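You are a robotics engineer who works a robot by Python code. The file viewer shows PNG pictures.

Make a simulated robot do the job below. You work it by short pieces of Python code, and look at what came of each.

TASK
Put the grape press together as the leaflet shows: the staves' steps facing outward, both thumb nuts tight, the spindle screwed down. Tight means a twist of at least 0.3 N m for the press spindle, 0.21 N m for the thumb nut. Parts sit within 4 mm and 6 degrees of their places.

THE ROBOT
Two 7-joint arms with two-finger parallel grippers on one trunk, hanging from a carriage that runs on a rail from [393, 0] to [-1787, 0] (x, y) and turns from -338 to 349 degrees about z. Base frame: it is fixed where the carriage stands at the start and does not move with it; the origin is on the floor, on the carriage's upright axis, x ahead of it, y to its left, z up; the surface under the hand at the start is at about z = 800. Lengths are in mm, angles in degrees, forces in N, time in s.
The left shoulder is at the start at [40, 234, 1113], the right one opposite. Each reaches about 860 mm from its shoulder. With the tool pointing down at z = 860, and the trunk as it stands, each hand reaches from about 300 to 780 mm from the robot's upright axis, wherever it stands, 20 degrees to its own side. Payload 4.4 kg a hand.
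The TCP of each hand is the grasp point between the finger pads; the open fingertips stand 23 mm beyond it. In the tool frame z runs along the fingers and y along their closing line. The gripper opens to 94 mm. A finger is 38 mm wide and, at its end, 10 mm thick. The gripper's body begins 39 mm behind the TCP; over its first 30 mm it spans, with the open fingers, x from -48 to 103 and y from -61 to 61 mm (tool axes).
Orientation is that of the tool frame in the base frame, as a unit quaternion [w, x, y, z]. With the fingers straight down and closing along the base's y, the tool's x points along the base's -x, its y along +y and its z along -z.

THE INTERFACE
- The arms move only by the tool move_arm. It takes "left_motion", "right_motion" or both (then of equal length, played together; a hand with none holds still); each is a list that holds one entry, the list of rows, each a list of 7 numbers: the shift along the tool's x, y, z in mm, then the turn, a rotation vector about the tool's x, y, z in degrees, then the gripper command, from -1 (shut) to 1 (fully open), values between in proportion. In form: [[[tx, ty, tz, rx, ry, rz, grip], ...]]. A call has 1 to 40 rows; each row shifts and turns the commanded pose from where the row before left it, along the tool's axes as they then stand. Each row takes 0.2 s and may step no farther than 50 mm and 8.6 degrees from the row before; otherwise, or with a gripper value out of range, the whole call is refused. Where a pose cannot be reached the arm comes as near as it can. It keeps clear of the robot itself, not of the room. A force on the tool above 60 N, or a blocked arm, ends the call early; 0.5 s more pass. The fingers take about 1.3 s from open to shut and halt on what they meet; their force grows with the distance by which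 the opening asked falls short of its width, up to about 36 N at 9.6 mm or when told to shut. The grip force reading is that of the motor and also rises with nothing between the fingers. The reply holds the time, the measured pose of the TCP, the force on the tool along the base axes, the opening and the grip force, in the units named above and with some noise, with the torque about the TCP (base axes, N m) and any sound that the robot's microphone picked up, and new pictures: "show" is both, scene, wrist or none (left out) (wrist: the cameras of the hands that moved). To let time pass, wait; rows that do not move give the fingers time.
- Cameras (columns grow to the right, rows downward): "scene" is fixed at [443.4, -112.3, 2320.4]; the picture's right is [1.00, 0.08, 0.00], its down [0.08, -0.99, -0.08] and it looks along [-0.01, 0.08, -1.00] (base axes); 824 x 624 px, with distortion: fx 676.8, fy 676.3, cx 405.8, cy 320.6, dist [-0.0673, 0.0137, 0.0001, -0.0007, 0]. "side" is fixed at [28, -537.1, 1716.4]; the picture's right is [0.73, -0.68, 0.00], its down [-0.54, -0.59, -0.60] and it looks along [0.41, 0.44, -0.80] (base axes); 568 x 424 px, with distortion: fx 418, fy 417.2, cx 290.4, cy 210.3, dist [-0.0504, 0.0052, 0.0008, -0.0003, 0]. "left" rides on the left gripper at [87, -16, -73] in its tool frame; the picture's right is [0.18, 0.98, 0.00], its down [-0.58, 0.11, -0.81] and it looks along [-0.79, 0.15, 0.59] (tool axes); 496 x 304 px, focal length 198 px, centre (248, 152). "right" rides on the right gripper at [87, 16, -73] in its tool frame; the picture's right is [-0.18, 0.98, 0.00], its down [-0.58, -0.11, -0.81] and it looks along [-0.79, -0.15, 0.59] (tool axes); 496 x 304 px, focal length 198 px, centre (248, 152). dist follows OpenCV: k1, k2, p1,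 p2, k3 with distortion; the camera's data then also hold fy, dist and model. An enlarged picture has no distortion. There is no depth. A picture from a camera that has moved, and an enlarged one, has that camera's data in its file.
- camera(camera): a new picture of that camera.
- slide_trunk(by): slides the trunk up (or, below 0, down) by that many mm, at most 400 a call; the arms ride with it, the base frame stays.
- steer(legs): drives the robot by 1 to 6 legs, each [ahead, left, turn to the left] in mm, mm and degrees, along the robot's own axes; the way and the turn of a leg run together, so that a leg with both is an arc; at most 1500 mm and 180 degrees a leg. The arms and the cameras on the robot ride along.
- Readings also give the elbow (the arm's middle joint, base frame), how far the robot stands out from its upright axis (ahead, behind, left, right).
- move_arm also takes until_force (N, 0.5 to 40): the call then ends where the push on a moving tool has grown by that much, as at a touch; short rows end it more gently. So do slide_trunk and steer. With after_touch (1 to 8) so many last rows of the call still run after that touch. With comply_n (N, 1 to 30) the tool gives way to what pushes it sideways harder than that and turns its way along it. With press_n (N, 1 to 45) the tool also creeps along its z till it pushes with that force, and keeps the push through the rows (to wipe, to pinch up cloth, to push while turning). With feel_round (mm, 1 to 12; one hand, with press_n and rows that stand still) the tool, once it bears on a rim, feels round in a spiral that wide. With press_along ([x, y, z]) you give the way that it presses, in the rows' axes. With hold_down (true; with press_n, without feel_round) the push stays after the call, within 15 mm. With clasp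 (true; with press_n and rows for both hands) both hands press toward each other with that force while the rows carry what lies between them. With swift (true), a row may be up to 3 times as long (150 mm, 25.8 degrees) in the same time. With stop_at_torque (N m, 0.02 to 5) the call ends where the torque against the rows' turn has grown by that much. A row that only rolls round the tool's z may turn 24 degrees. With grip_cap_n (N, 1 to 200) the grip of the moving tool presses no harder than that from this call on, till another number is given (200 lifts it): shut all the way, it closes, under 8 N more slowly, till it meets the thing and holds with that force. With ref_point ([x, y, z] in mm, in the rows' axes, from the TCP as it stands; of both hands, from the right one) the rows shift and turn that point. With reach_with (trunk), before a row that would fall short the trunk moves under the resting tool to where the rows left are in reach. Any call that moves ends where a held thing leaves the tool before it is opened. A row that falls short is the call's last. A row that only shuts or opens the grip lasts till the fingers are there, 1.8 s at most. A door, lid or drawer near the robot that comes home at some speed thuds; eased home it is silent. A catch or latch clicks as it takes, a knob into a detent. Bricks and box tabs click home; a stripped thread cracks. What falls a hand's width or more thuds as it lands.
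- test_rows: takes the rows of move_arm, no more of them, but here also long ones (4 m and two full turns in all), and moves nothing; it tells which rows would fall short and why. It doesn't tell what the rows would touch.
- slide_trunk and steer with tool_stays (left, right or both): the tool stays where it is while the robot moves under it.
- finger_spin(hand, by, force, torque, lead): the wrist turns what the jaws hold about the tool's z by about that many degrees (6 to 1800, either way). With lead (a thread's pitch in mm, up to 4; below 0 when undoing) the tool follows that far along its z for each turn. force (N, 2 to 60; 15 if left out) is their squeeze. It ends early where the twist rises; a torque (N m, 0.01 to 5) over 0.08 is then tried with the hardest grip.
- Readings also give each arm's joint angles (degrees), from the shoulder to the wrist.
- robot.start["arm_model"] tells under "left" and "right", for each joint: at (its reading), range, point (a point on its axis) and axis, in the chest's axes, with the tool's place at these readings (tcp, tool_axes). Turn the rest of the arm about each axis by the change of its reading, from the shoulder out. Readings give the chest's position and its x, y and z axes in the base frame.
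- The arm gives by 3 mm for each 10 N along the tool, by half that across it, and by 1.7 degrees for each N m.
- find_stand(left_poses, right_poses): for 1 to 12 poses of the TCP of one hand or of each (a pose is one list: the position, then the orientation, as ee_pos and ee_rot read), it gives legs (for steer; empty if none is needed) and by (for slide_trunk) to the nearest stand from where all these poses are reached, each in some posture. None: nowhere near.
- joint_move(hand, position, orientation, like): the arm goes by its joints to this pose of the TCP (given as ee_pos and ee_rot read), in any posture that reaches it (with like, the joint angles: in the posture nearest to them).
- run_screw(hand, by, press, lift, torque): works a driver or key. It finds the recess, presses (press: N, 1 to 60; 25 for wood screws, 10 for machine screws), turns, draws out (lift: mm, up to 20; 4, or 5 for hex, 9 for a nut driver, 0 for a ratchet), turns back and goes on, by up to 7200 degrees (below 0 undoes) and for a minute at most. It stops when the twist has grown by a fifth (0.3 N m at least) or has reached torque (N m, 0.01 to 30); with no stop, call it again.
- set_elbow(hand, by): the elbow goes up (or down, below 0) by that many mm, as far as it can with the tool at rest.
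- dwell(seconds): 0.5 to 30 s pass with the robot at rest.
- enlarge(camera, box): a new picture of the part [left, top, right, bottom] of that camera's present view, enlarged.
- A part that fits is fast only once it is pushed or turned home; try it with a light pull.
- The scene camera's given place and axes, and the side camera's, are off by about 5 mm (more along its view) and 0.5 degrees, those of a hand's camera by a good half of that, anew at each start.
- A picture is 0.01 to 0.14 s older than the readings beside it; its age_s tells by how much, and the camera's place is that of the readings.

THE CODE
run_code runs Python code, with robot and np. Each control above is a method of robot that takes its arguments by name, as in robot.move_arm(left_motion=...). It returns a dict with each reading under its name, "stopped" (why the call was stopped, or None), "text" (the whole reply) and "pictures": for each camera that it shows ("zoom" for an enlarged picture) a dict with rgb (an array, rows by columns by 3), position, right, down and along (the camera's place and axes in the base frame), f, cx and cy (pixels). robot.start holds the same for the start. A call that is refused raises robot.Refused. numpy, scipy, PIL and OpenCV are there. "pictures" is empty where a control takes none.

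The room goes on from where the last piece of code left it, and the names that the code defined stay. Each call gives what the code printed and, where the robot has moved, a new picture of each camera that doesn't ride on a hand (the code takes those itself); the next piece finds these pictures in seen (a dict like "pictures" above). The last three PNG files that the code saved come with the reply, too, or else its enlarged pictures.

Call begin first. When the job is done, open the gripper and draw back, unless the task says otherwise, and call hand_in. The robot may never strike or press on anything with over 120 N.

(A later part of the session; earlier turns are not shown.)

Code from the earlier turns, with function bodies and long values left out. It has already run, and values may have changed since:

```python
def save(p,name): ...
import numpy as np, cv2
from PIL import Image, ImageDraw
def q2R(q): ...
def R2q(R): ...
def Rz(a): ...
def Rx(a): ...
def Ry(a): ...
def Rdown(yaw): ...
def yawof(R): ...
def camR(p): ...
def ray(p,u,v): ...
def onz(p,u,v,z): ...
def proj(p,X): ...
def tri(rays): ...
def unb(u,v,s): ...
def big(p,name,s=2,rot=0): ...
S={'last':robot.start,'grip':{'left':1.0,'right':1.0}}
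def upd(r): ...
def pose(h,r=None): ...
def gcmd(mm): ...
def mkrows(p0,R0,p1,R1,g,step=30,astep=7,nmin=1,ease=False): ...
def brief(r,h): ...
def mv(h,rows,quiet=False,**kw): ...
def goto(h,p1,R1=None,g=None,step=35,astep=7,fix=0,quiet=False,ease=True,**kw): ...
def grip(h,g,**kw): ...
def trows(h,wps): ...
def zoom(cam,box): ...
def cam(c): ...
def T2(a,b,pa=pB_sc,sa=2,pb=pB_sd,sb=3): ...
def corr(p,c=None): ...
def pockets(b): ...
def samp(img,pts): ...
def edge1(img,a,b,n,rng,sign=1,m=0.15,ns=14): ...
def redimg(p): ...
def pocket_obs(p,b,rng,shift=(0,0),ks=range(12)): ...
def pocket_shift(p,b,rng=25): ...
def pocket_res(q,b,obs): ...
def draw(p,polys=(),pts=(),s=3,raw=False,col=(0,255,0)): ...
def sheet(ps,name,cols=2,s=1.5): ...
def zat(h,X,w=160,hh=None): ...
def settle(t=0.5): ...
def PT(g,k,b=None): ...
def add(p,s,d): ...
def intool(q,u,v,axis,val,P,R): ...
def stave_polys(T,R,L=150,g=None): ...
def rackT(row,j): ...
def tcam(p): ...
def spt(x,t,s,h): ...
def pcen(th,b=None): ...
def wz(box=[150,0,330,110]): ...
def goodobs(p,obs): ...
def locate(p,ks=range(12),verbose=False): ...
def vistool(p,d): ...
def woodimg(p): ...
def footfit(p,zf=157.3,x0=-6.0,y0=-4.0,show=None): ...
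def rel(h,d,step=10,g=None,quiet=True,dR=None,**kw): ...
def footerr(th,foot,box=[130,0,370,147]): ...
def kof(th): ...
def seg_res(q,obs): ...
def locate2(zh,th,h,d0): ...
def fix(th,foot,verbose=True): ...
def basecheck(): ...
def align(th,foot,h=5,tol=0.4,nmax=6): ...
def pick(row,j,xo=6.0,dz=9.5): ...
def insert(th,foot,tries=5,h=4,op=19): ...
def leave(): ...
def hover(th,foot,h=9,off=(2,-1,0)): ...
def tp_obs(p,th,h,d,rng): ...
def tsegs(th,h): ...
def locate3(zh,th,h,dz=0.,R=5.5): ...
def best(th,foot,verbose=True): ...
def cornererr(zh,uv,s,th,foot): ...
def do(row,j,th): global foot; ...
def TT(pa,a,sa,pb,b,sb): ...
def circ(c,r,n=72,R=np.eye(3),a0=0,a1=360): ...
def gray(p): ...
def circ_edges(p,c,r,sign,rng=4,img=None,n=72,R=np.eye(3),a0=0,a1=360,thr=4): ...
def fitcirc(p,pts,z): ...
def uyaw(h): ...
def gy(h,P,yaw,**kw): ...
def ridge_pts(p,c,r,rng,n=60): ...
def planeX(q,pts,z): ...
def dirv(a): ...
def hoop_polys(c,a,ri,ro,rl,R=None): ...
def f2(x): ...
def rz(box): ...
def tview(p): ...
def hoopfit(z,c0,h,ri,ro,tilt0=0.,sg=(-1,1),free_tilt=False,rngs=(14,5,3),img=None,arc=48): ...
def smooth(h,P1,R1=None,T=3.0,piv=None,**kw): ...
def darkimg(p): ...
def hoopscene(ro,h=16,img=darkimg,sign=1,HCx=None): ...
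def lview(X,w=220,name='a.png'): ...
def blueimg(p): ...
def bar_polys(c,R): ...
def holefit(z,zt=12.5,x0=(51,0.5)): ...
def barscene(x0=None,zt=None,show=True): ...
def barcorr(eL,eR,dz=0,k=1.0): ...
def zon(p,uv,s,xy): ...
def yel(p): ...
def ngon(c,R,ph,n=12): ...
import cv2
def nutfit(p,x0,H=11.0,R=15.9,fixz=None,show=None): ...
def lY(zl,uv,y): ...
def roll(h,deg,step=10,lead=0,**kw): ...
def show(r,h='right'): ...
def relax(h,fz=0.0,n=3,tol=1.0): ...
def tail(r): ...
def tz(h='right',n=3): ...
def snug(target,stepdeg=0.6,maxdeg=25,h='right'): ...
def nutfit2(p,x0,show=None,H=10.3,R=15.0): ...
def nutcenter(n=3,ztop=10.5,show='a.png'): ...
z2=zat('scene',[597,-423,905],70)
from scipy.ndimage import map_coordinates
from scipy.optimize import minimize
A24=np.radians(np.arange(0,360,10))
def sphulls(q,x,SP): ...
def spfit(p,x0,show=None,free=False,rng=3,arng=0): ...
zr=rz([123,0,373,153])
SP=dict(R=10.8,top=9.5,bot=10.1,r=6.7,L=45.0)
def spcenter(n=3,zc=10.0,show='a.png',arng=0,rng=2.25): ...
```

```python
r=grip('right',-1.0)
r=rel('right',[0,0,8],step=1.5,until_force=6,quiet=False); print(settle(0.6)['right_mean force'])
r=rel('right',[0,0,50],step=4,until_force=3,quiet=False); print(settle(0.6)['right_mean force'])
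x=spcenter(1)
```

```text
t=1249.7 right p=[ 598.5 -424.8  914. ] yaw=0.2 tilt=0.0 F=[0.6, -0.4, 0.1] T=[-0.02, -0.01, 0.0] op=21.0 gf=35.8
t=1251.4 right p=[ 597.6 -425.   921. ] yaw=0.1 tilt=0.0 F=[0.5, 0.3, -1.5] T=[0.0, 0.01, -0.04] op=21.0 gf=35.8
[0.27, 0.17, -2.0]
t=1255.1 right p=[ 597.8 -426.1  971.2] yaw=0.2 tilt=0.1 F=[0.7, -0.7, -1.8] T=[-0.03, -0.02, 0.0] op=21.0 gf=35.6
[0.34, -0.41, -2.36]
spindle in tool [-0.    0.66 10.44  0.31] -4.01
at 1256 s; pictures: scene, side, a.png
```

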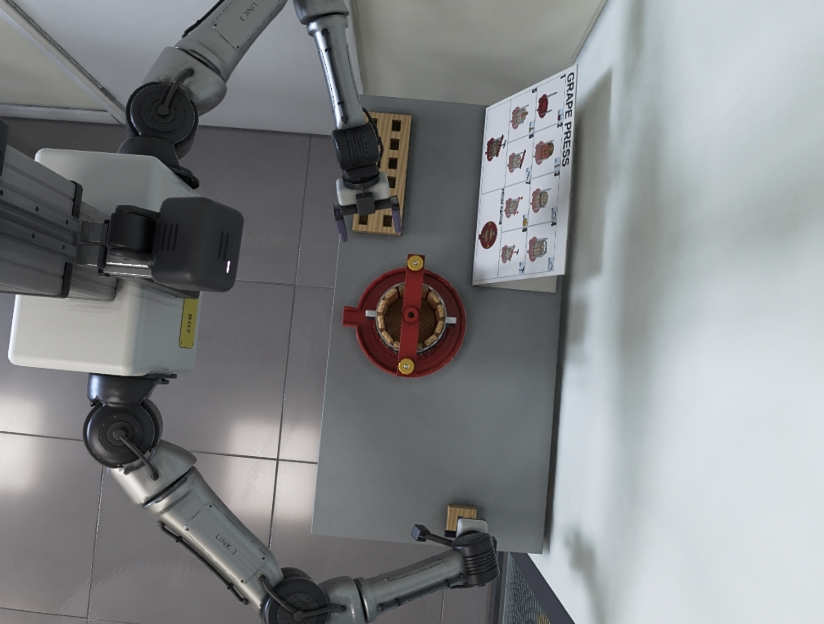

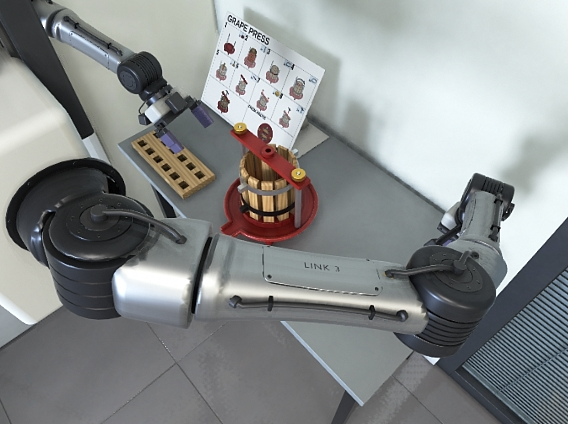

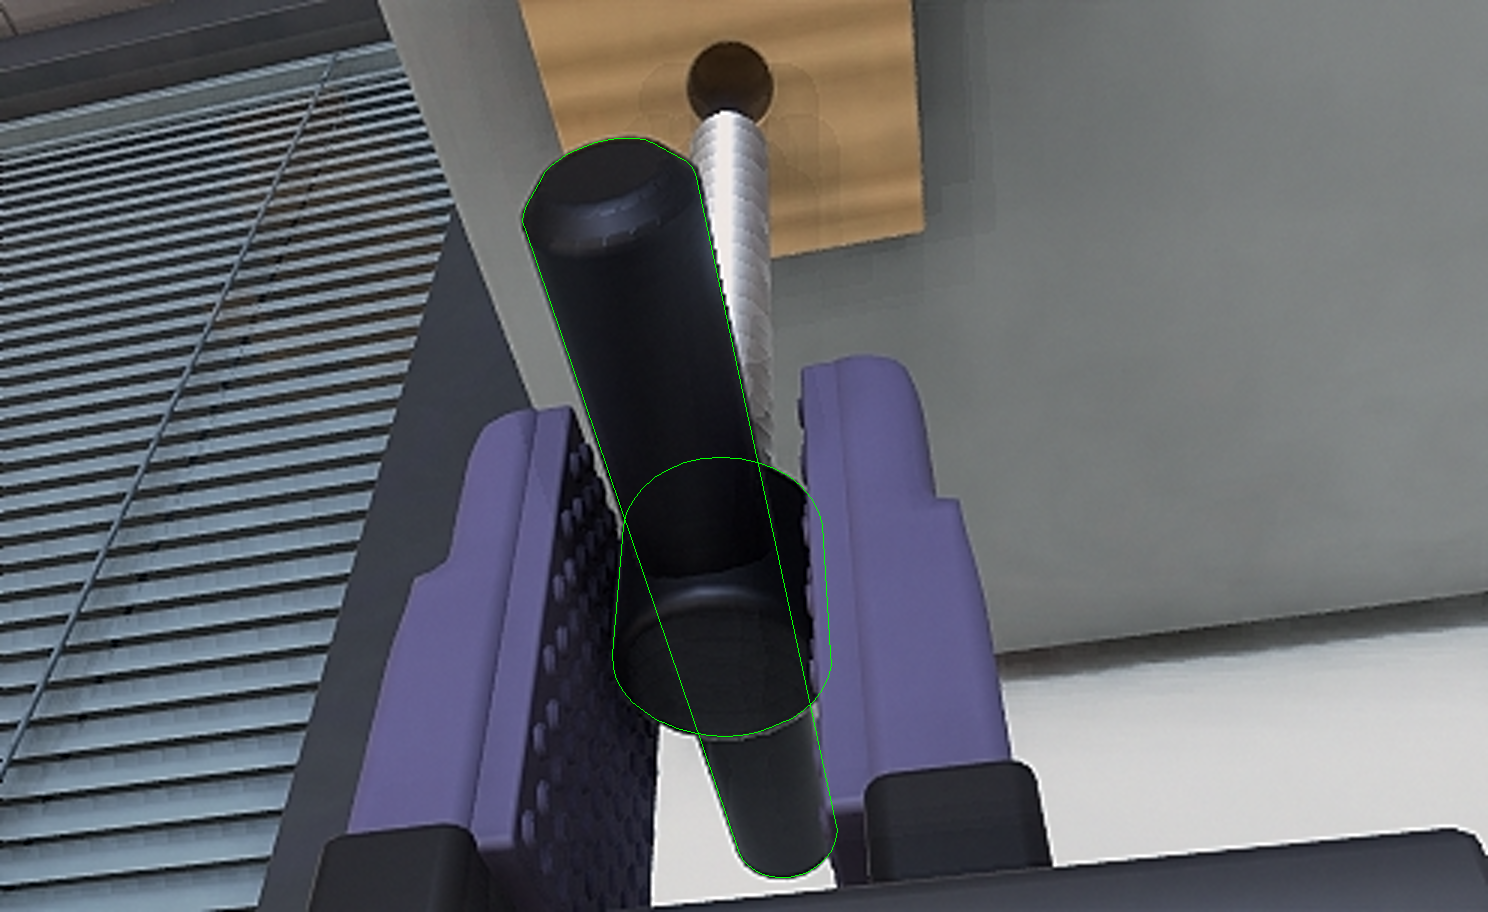

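```python
r=goto('right',[590,-415,1200],0)
r=gy('right',[470,-150,1200],75)
r=gy('right',[447.1,1.2,1195],150)
r=goto('left',[360,260,1085],Rdown(-90)@Ry(-45))
r=goto('left',[447,250,1078],Rdown(-90)@Ry(-45))
r=goto('right',[447.1,1.2,1170],150,step=10); settle(0.5)
print(S['last']['right_joint angles'],S['last']['right_elbow'])
zr=rz([173,0,323,92]); big(zr,'a.png',3)
zl=lview([447,1.2,1085],190,'b.png')
z1=zat('side',[447,1.2,1060],70); big(z1,'c.png',2)
```

```text
t=1258.0 right p=[ 589.4 -414.2 1201.9] yaw=-0.2 tilt=0.2 F=[0.4, 0.9, -2.2] T=[-0.04, -0.03, 0.0] op=21.0 gf=36.2
t=1261.0 right p=[ 469.4 -151.2 1198.6] yaw=75.0 tilt=0.2 F=[0.6, 0.2, -1.8] T=[-0.01, 0.01, 0.01] op=21.0 gf=36.3
t=1264.1 right p=[ 448.     2.6 1193.6] yaw=150.0 tilt=0.0 F=[-1.5, -0.1, -2.8] T=[0.01, 0.0, -0.04] op=21.0 gf=36.9
t=1265.5 left p=[ 360.1  258.9 1085.7] yaw=-90.2 tilt=45.0 F=[-0.9, 0.6, 0.7] T=[0.02, 0.0, 0.0] op=94.0 gf=0.1
t=1266.9 left p=[ 447.4  251.7 1077. ] yaw=-89.6 tilt=45.1 F=[-0.2, -0.9, 0.4] T=[0.02, 0.01, -0.01] op=94.0 gf=0.1
t=1268.2 right p=[ 447.1    1.5 1169.5] yaw=149.9 tilt=0.0 F=[-0.1, -0.1, -3.2] T=[0.02, 0.0, 0.01] op=21.0 gf=35.7
[89.7, 18.4, -89.2, 106.4, 90.0, -90.8, -61.9] [404.0, -323.1, 1329.6]
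at 1269 s; pictures: scene, side, a.png, b.png, c.png
```

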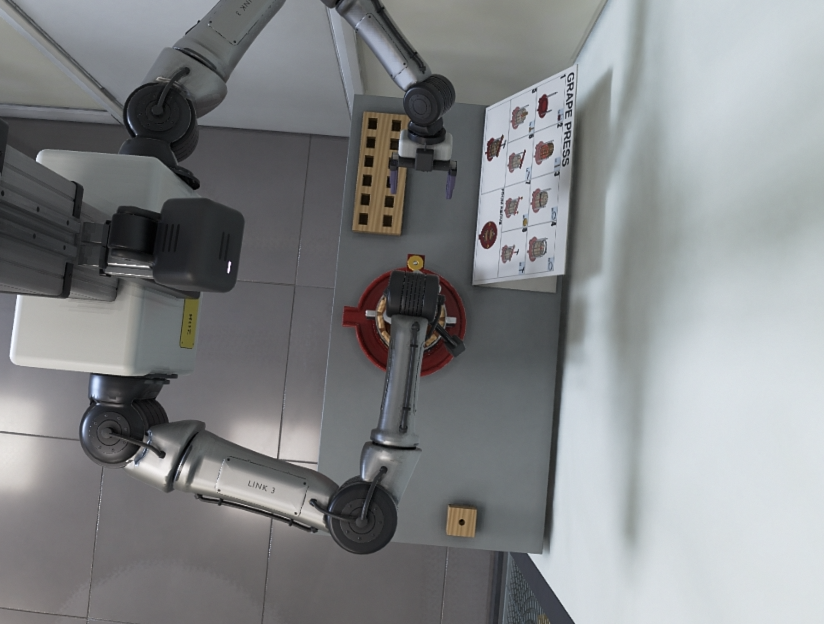

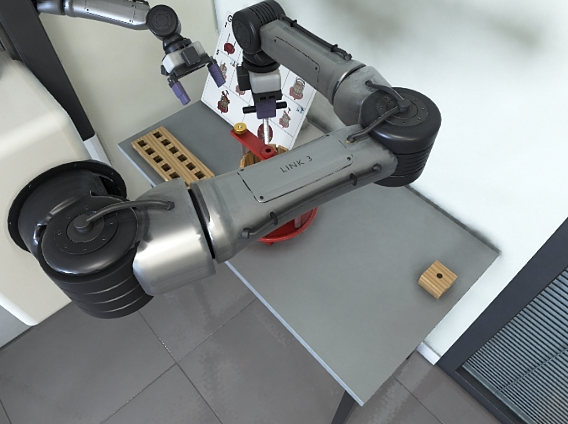

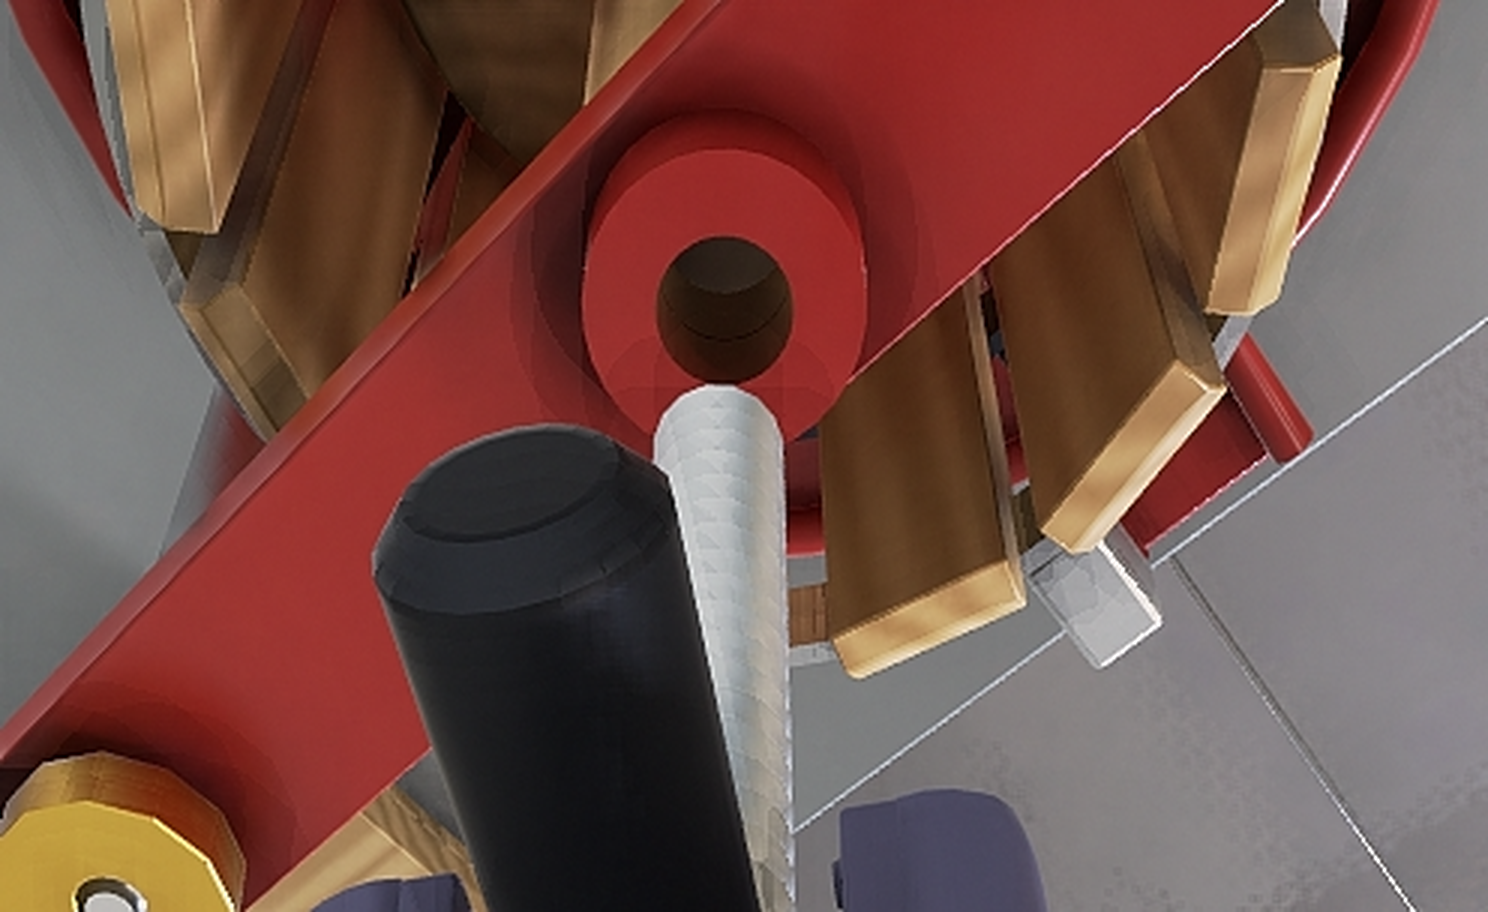

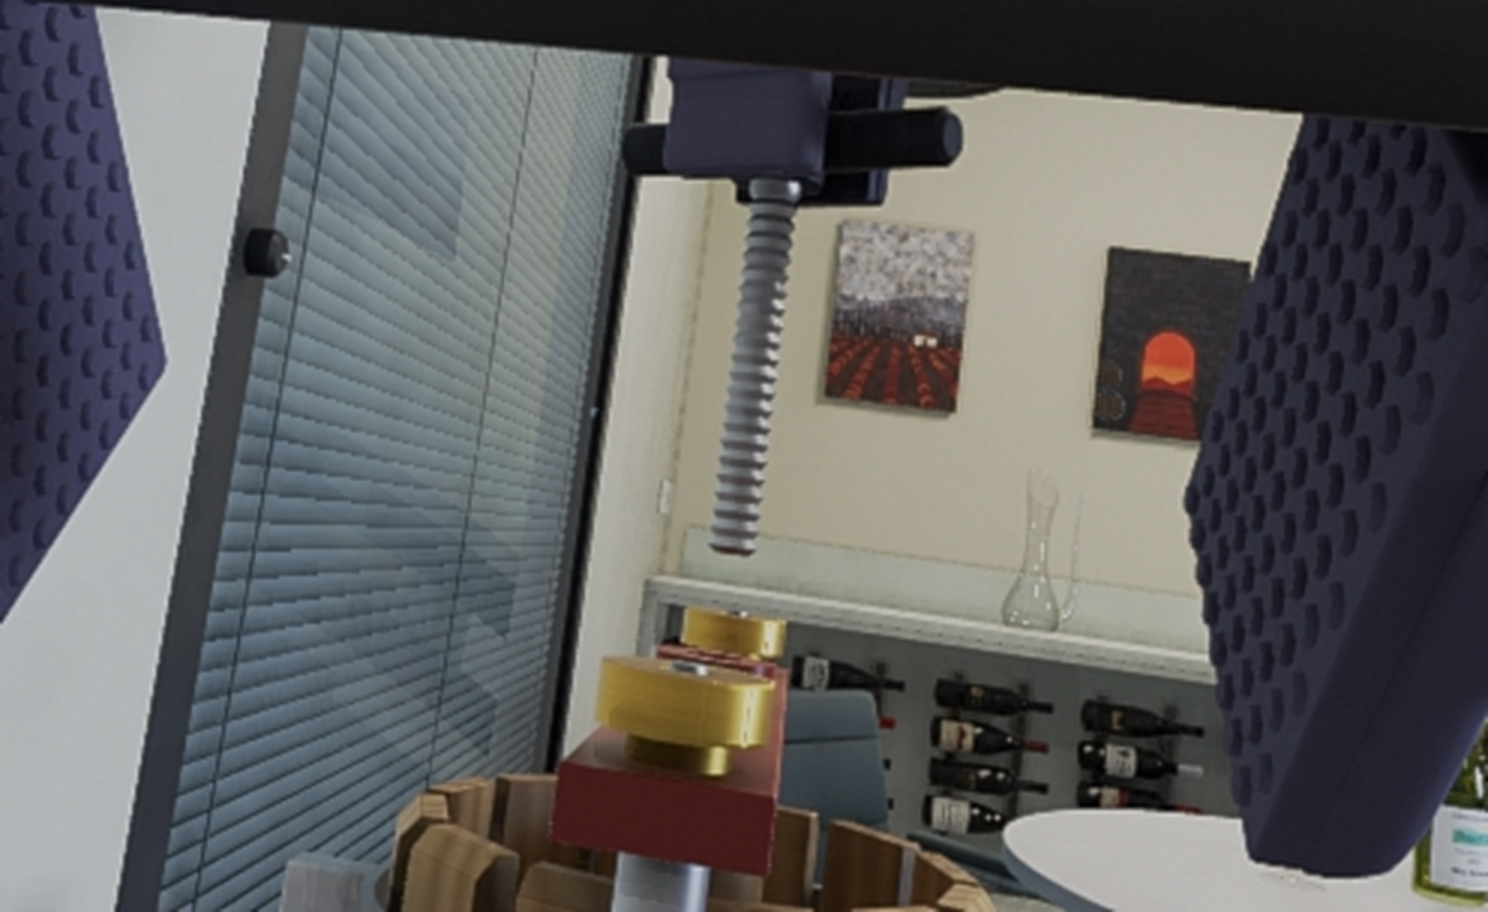

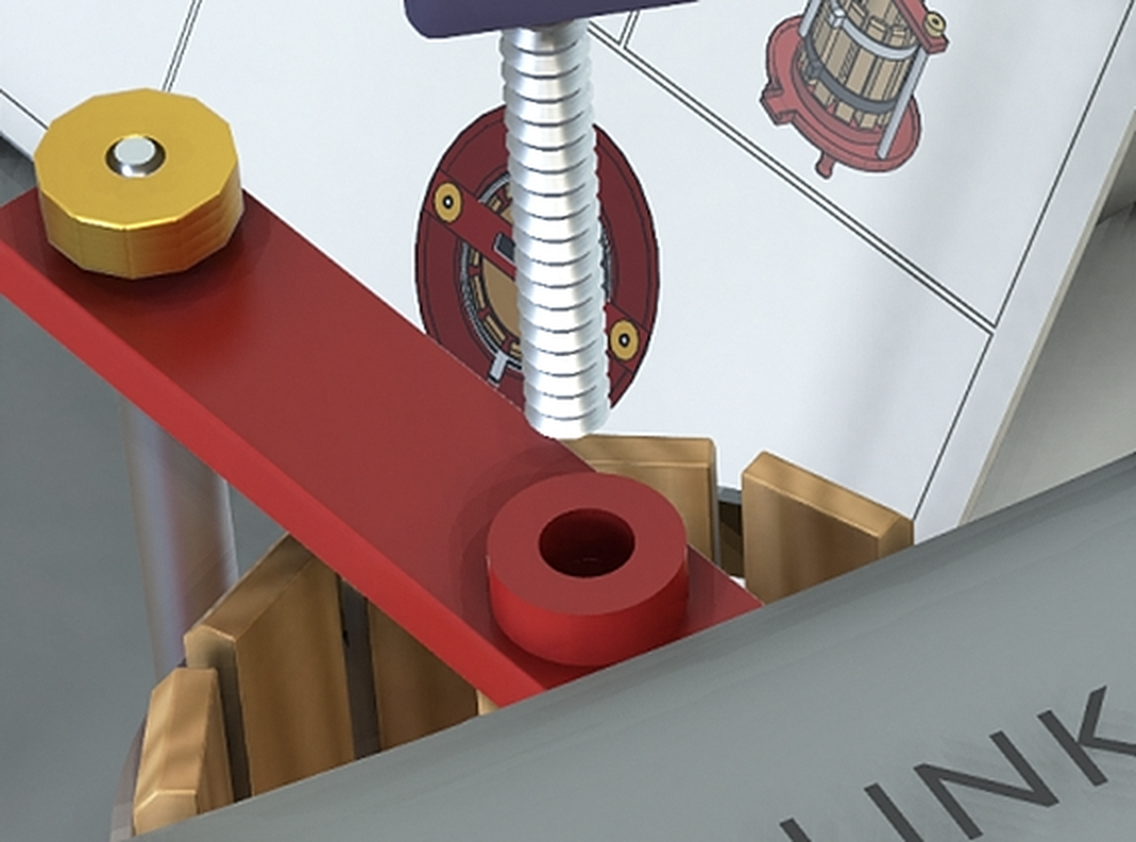

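```python
HB=np.array([447.14,1.1,1036.1])
def lat(p,uv_tip,uv_hole,s,flip=False):
    q=corr(p); f=(lambda uv:unb(1487-uv[0],911-uv[1],s)) if flip else (lambda uv:unb(*uv,s))
    o,dh=ray(q,*f(uv_hole)); Hh=o+dh*np.dot(HB[:2]-o[:2],dh[:2])/np.dot(dh[:2],dh[:2])
    o,dt=ray(q,*f(uv_tip)); Tt=o+dt*np.dot(Hh[:2]-o[:2],dt[:2])/np.dot(dt[:2],dt[:2])
    n=np.array([-dh[1],dh[0]]); n/=np.linalg.norm(n); return n,float(n@(Tt-Hh)[:2]),float((Tt-Hh)[2])
def solve(L):
    for l in L: print(l)
    d=np.linalg.lstsq(np.array([l[0] for l in L]),np.array([l[1] for l in L]),rcond=None)[0]; print('tip - hole',d,[round(l[0]@d-l[1],2) for l in L]); return d
L=[lat(z1,(567,408),(587,542),2),lat(zl,(732,550),(714,657),3,True),lat(zr,(719,452),(725,310),3)]; d=solve(L)
print('spindle line in left view',lY(zl,(732,546),1.2),lY(zl,(773,192),1.2))
gap=L[1][2]; TIPZ=pose('right')[0][2]-1036.1-gap; print(gap,TIPZ)
r=rel('right',[-d[0],-d[1],0]); r=rel('right',[0,0,-(gap-4)],step=3,until_force=3,quiet=False); settle(0.5)
zr=rz([198,10,298,71]); big(zr,'a.png',3)
zl=lview([447,1.2,1040],60,'b.png')
z1=zat('side',[447,1.2,1040],40); big(z1,'c.png',2)
```

```text
(array([-0.79,  0.62]), 1.5758433705393937, 25.654757801225742)
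(array([1.  , 0.04]), -1.1161853845518137, 24.660599846586365)
(array([-0.66, -0.75]), -0.5940205670183001, 28.526071123784277)
tip - hole [-1.   1.5] [np.float64(0.13), np.float64(0.18), np.float64(0.12)]
spindle line in left view [ 447.26    1.2  1063.14] [ 447.81    1.2  1147.75]
24.660599846586365 109.03940015341368
t=1271.0 right p=[ 448.5   -0.7 1148.5] yaw=149.9 tilt=0.0 F=[0.5, 0.3, -2.6] T=[0.0, 0.01, -0.02] op=21.0 gf=36.0
at 1272 s; pictures: scene, side, a.png, b.png, c.png
```

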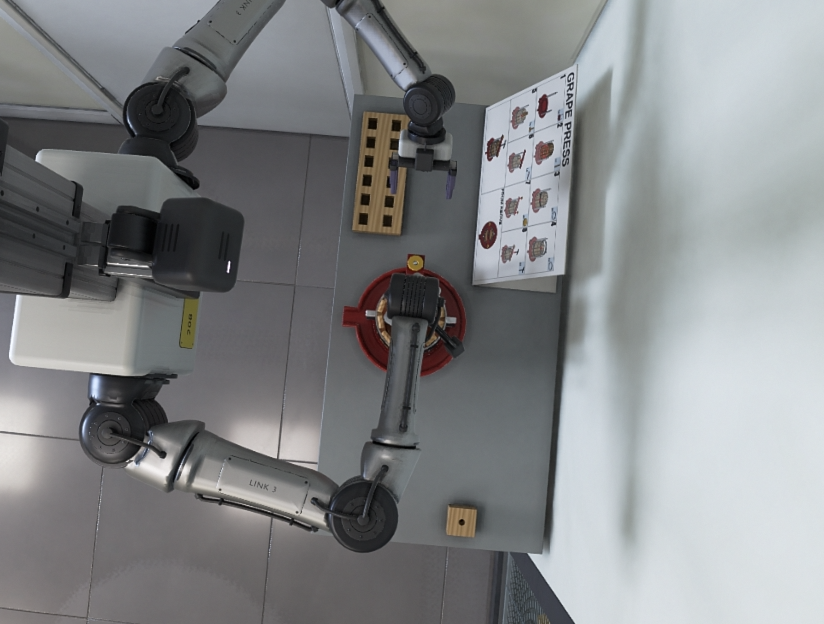

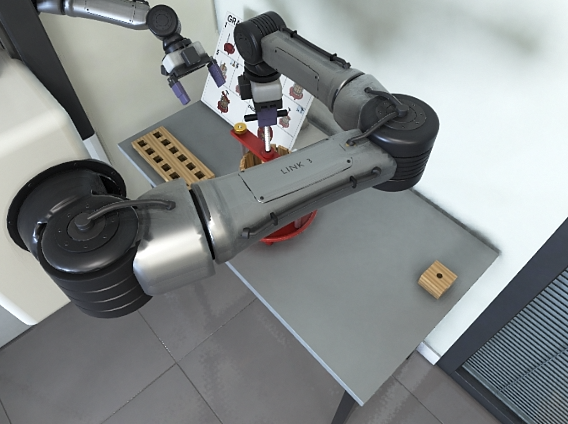

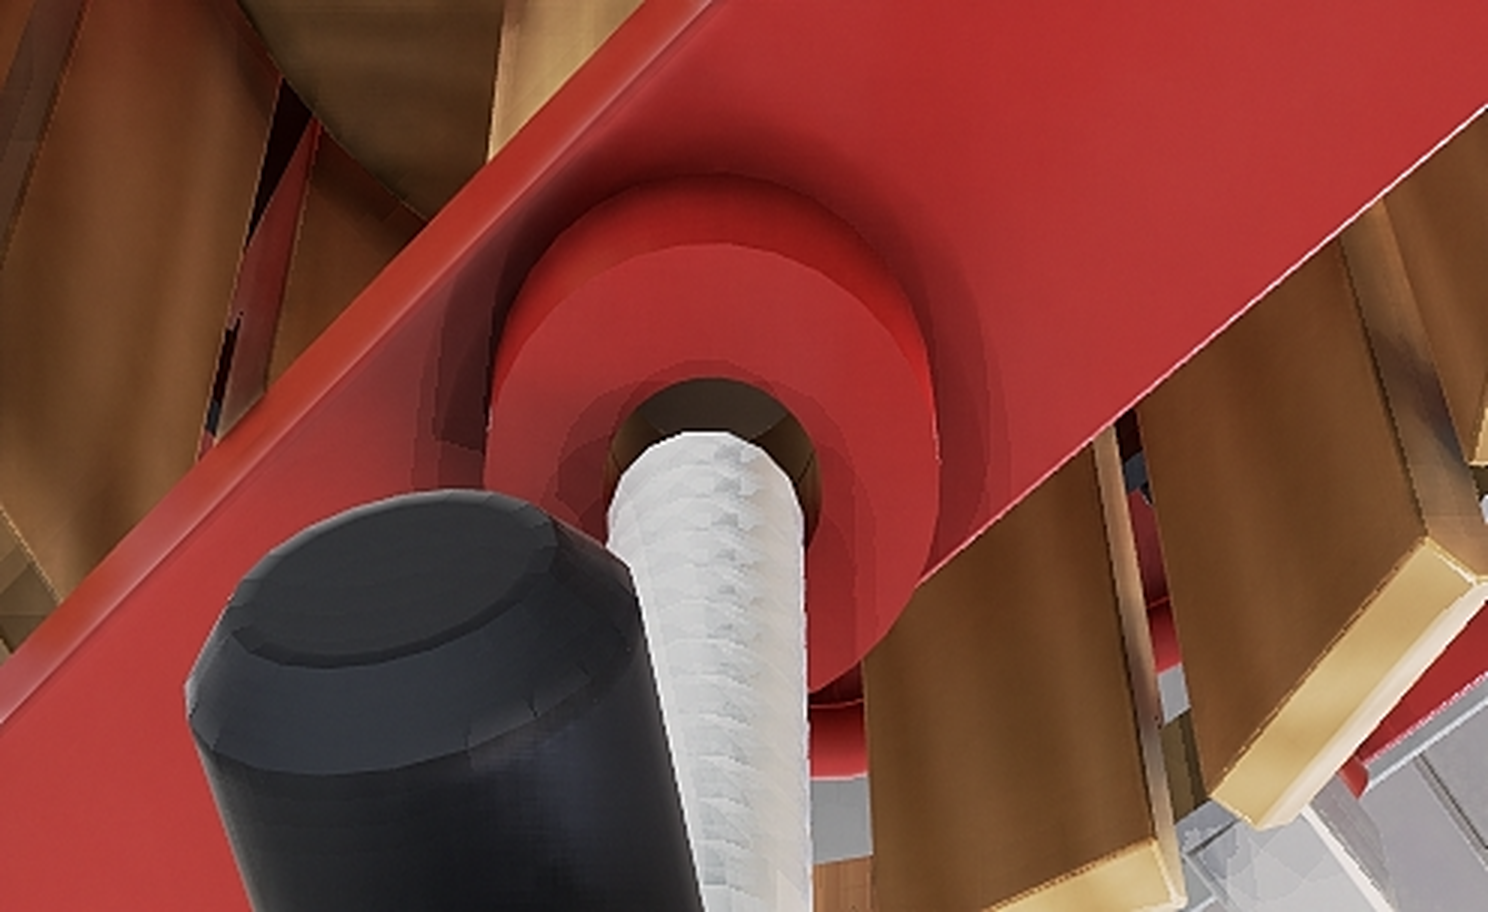

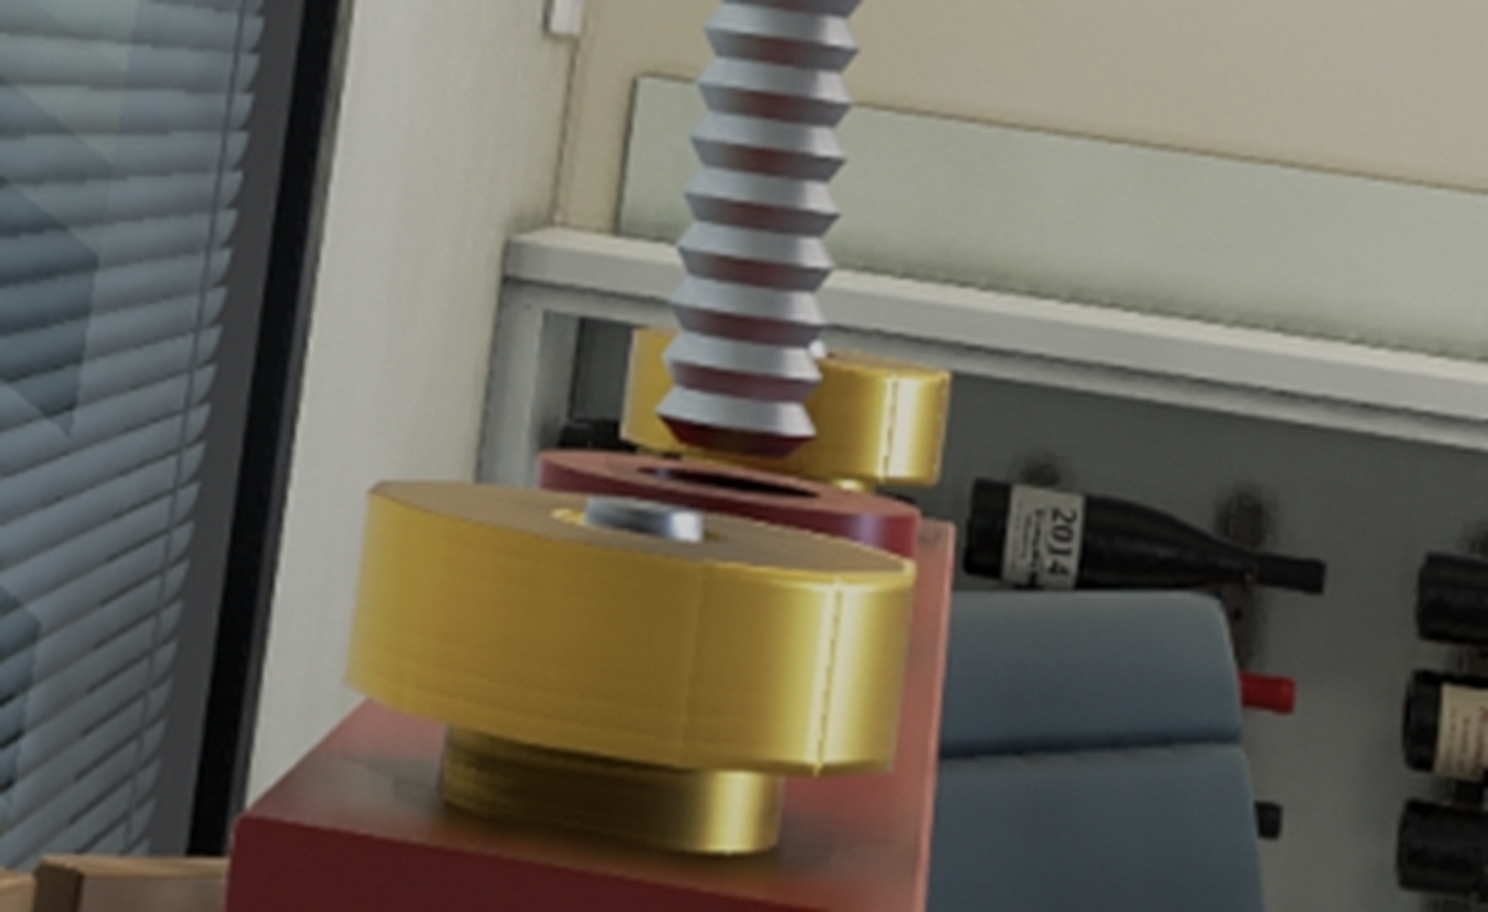

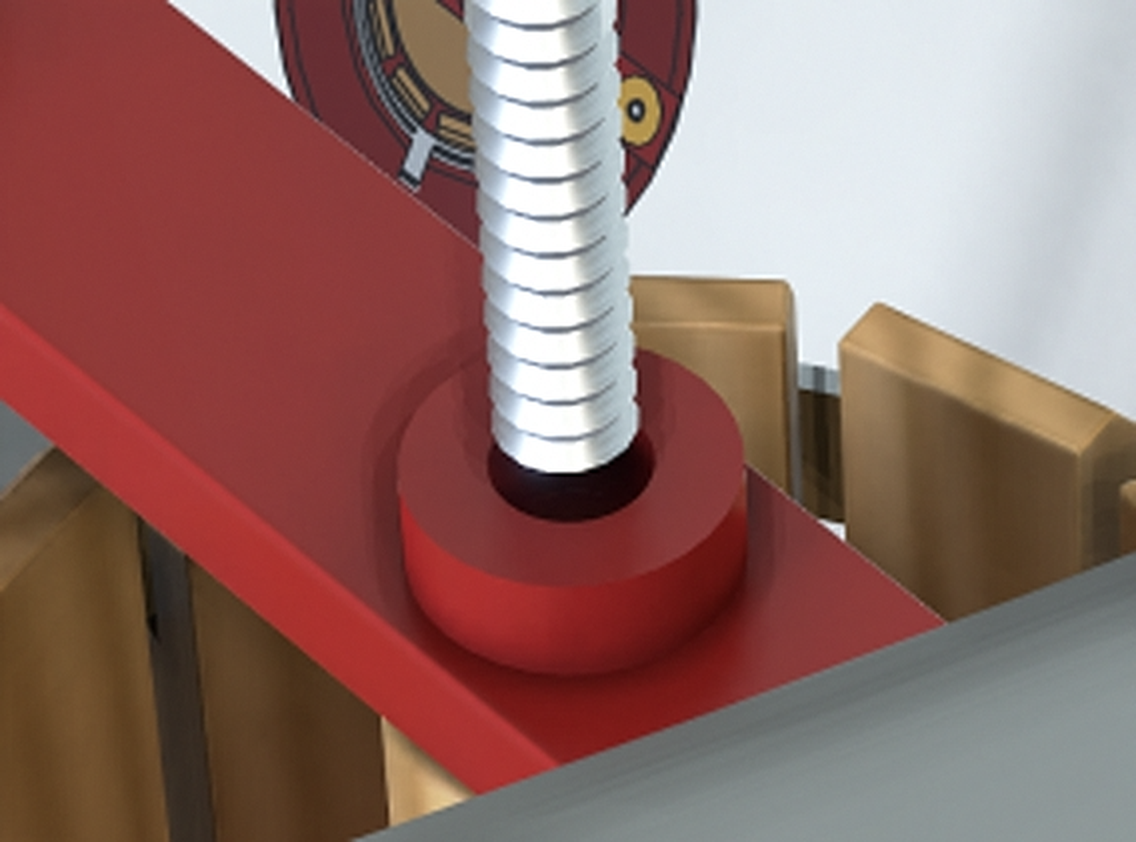

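```python
L=[lat(z1,(566,420),(571,466),2),lat(zl,(737,425),(730,483),3,True),lat(zr,(706,531),(715,485),3)]; d=solve(L)
r=rel('right',[-d[0],-d[1],0]); z0=pose('right')[0][2]
r=rel('right',[0,0,-20],step=1.0,until_force=2.5,quiet=False); r=settle(0.6); print(r['right_mean force'],z0-pose('right')[0][2])
zr=rz([198,10,298,71]); big(zr,'a.png',3)
zl=lview([447,1.2,1040],60,'b.png')
```

```text
(array([-0.79,  0.62]), 0.1685377850849492, 5.1635956554255245)
(array([1.  , 0.04]), 0.008083524373002044, 4.1861693888649825)
(array([-0.66, -0.75]), -0.5552439726253127, 5.919688775743452)
tip - hole [0.1  0.55] [np.float64(0.09), np.float64(0.12), np.float64(0.08)]
t=1274.7 right p=[ 448.3   -0.4 1139.1] yaw=149.9 tilt=0.0 F=[-1.9, 0.3, 0.0] T=[-0.02, 0.03, 0.0] op=21.0 gf=36.1 STOP:stopped in row 12 (right hand): the force on the tool changed by as much as was asked; the commanded pose now lies on the row's line, as far along as the tool got
[-2.44, 0.23, -0.69] 9.600000000000136
at 1275 s; pictures: scene, side, a.png, b.png
```

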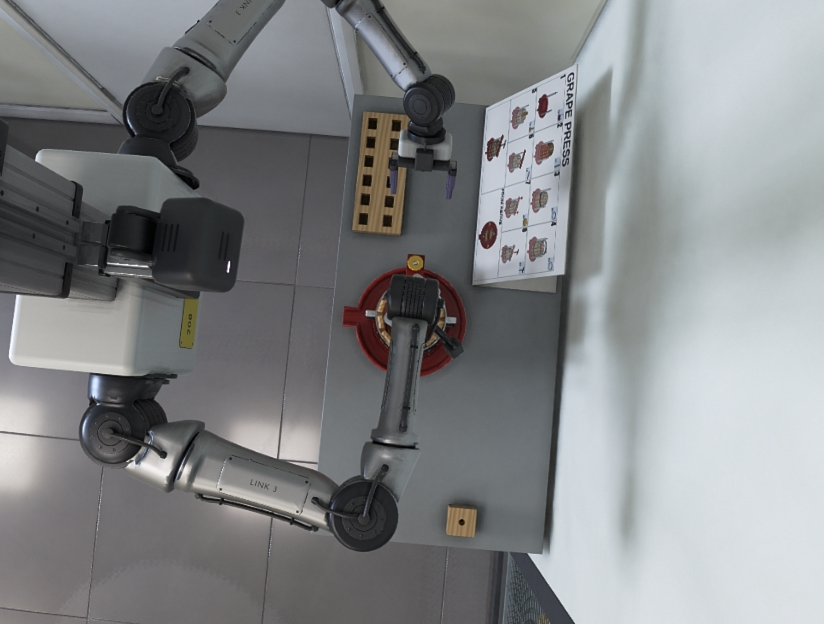

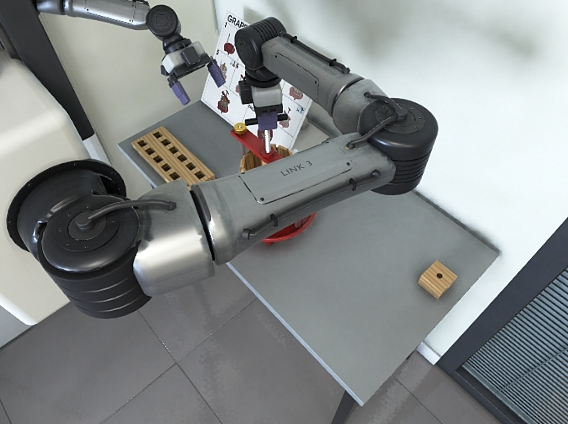

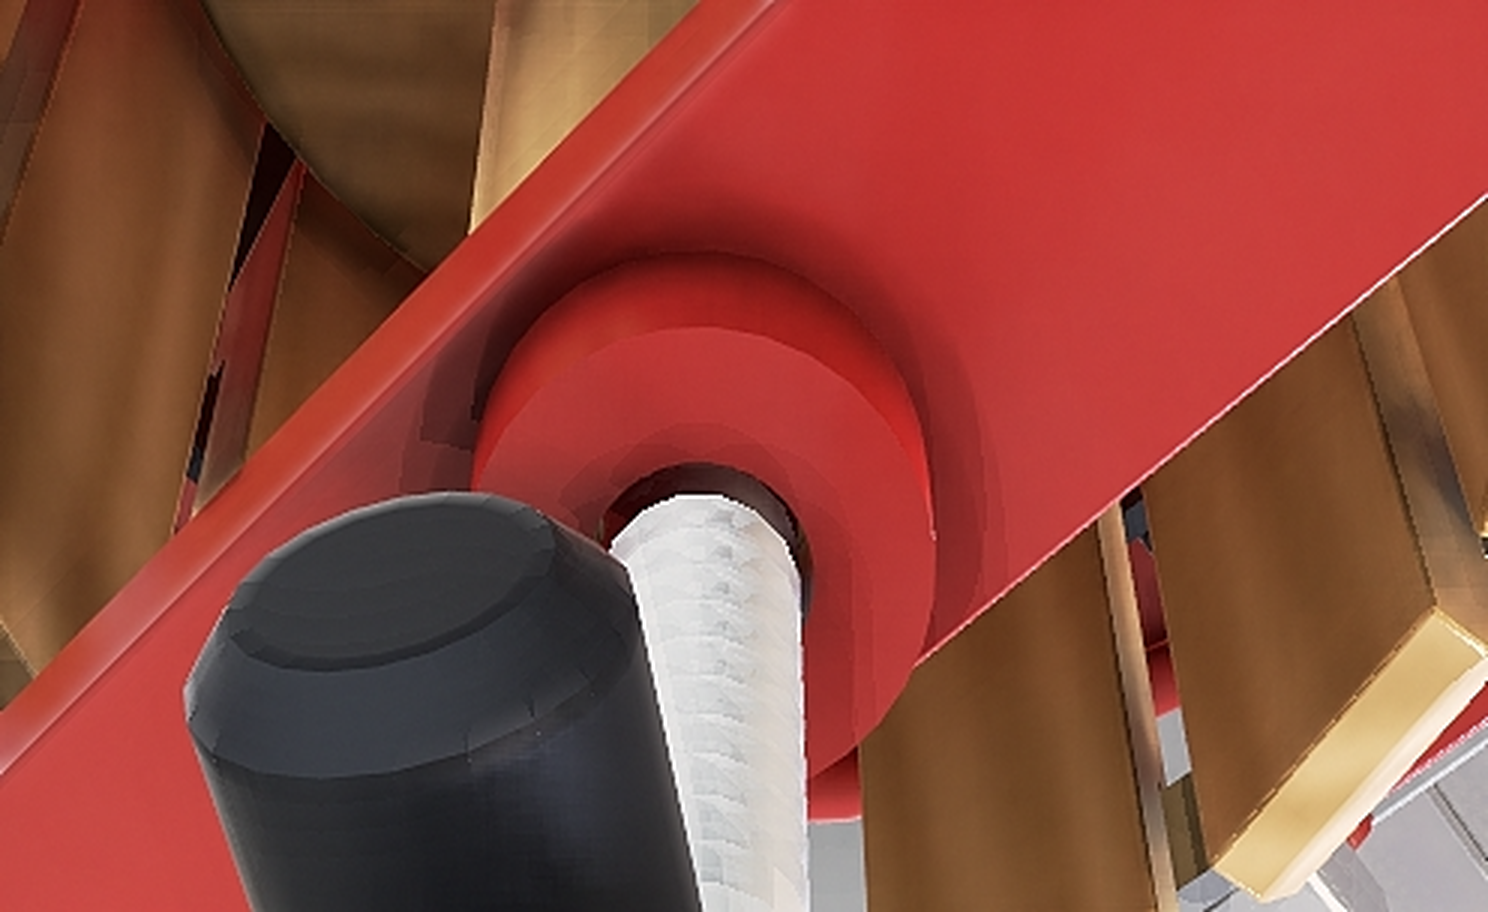

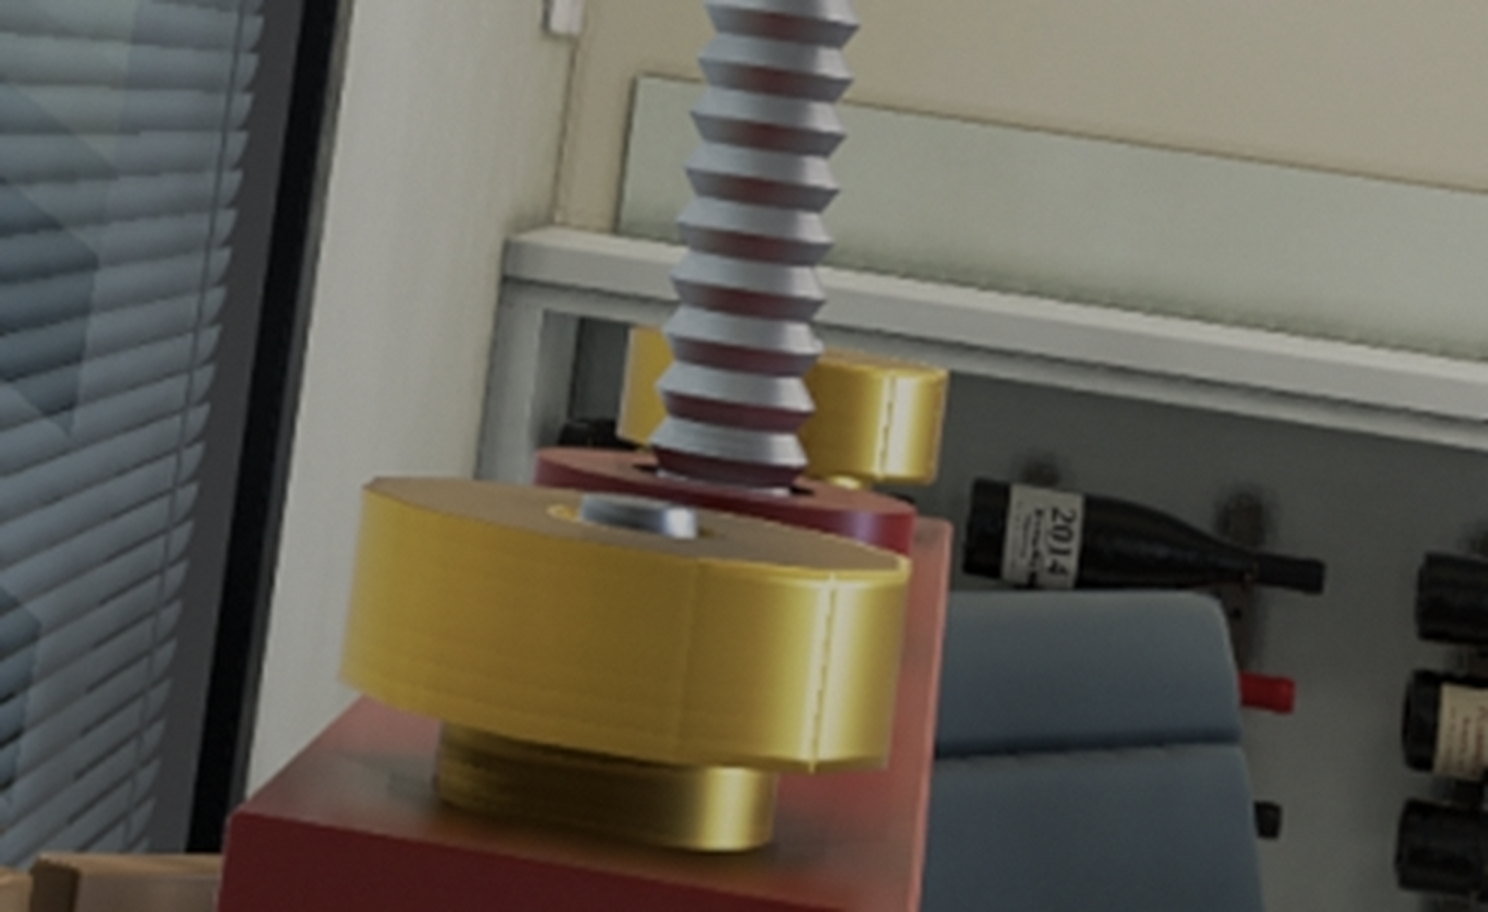

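```python
relax('right',-2.2,n=3,tol=0.8)
z0=pose('right')[0][2]
r=mv('right',[[0,0,0,0,0,0,-1]]*8,press_n=4); show(r); print(z0-pose('right')[0][2])
zl=lview([447,1.2,1085],190,'a.png')
r=roll('right',90,step=8,press_n=4,stop_at_torque=0.25); show(r); print(z0-pose('right')[0][2])
zl=lview([447,1.2,1040],60,'b.png')
x=spcenter(1,show='c.png',arng=10)
```

```text
relax [448.2, -0.4, 1139.1] [0.05, -0.15, -2.49] [0.07, 0.0, 0.07]
t=1280.3 right p=[ 448.3   -0.4 1139.1] yaw=149.9 tilt=0.0 F=[0.4, -0.1, 0.3] T=[0.03, -0.01, 0.0] op=21.0 gf=35.8
   F [-0.5, -0.49, 1.95] j7 -62.1 []
0.0
t=1283.2 right p=[ 448.4   -0.5 1138.1] yaw=60.0 tilt=0.1 F=[-0.5, 0.1, 2.7] T=[-0.04, 0.03, 0.09] op=21.0 gf=35.9
   F [-0.5, 0.1, 2.7] j7 27.5 []
1.0
spindle in tool [-0.31  0.59 10.72  0.33] -4.06
at 1283 s; pictures: scene, side, a.png, b.png, c.png
```

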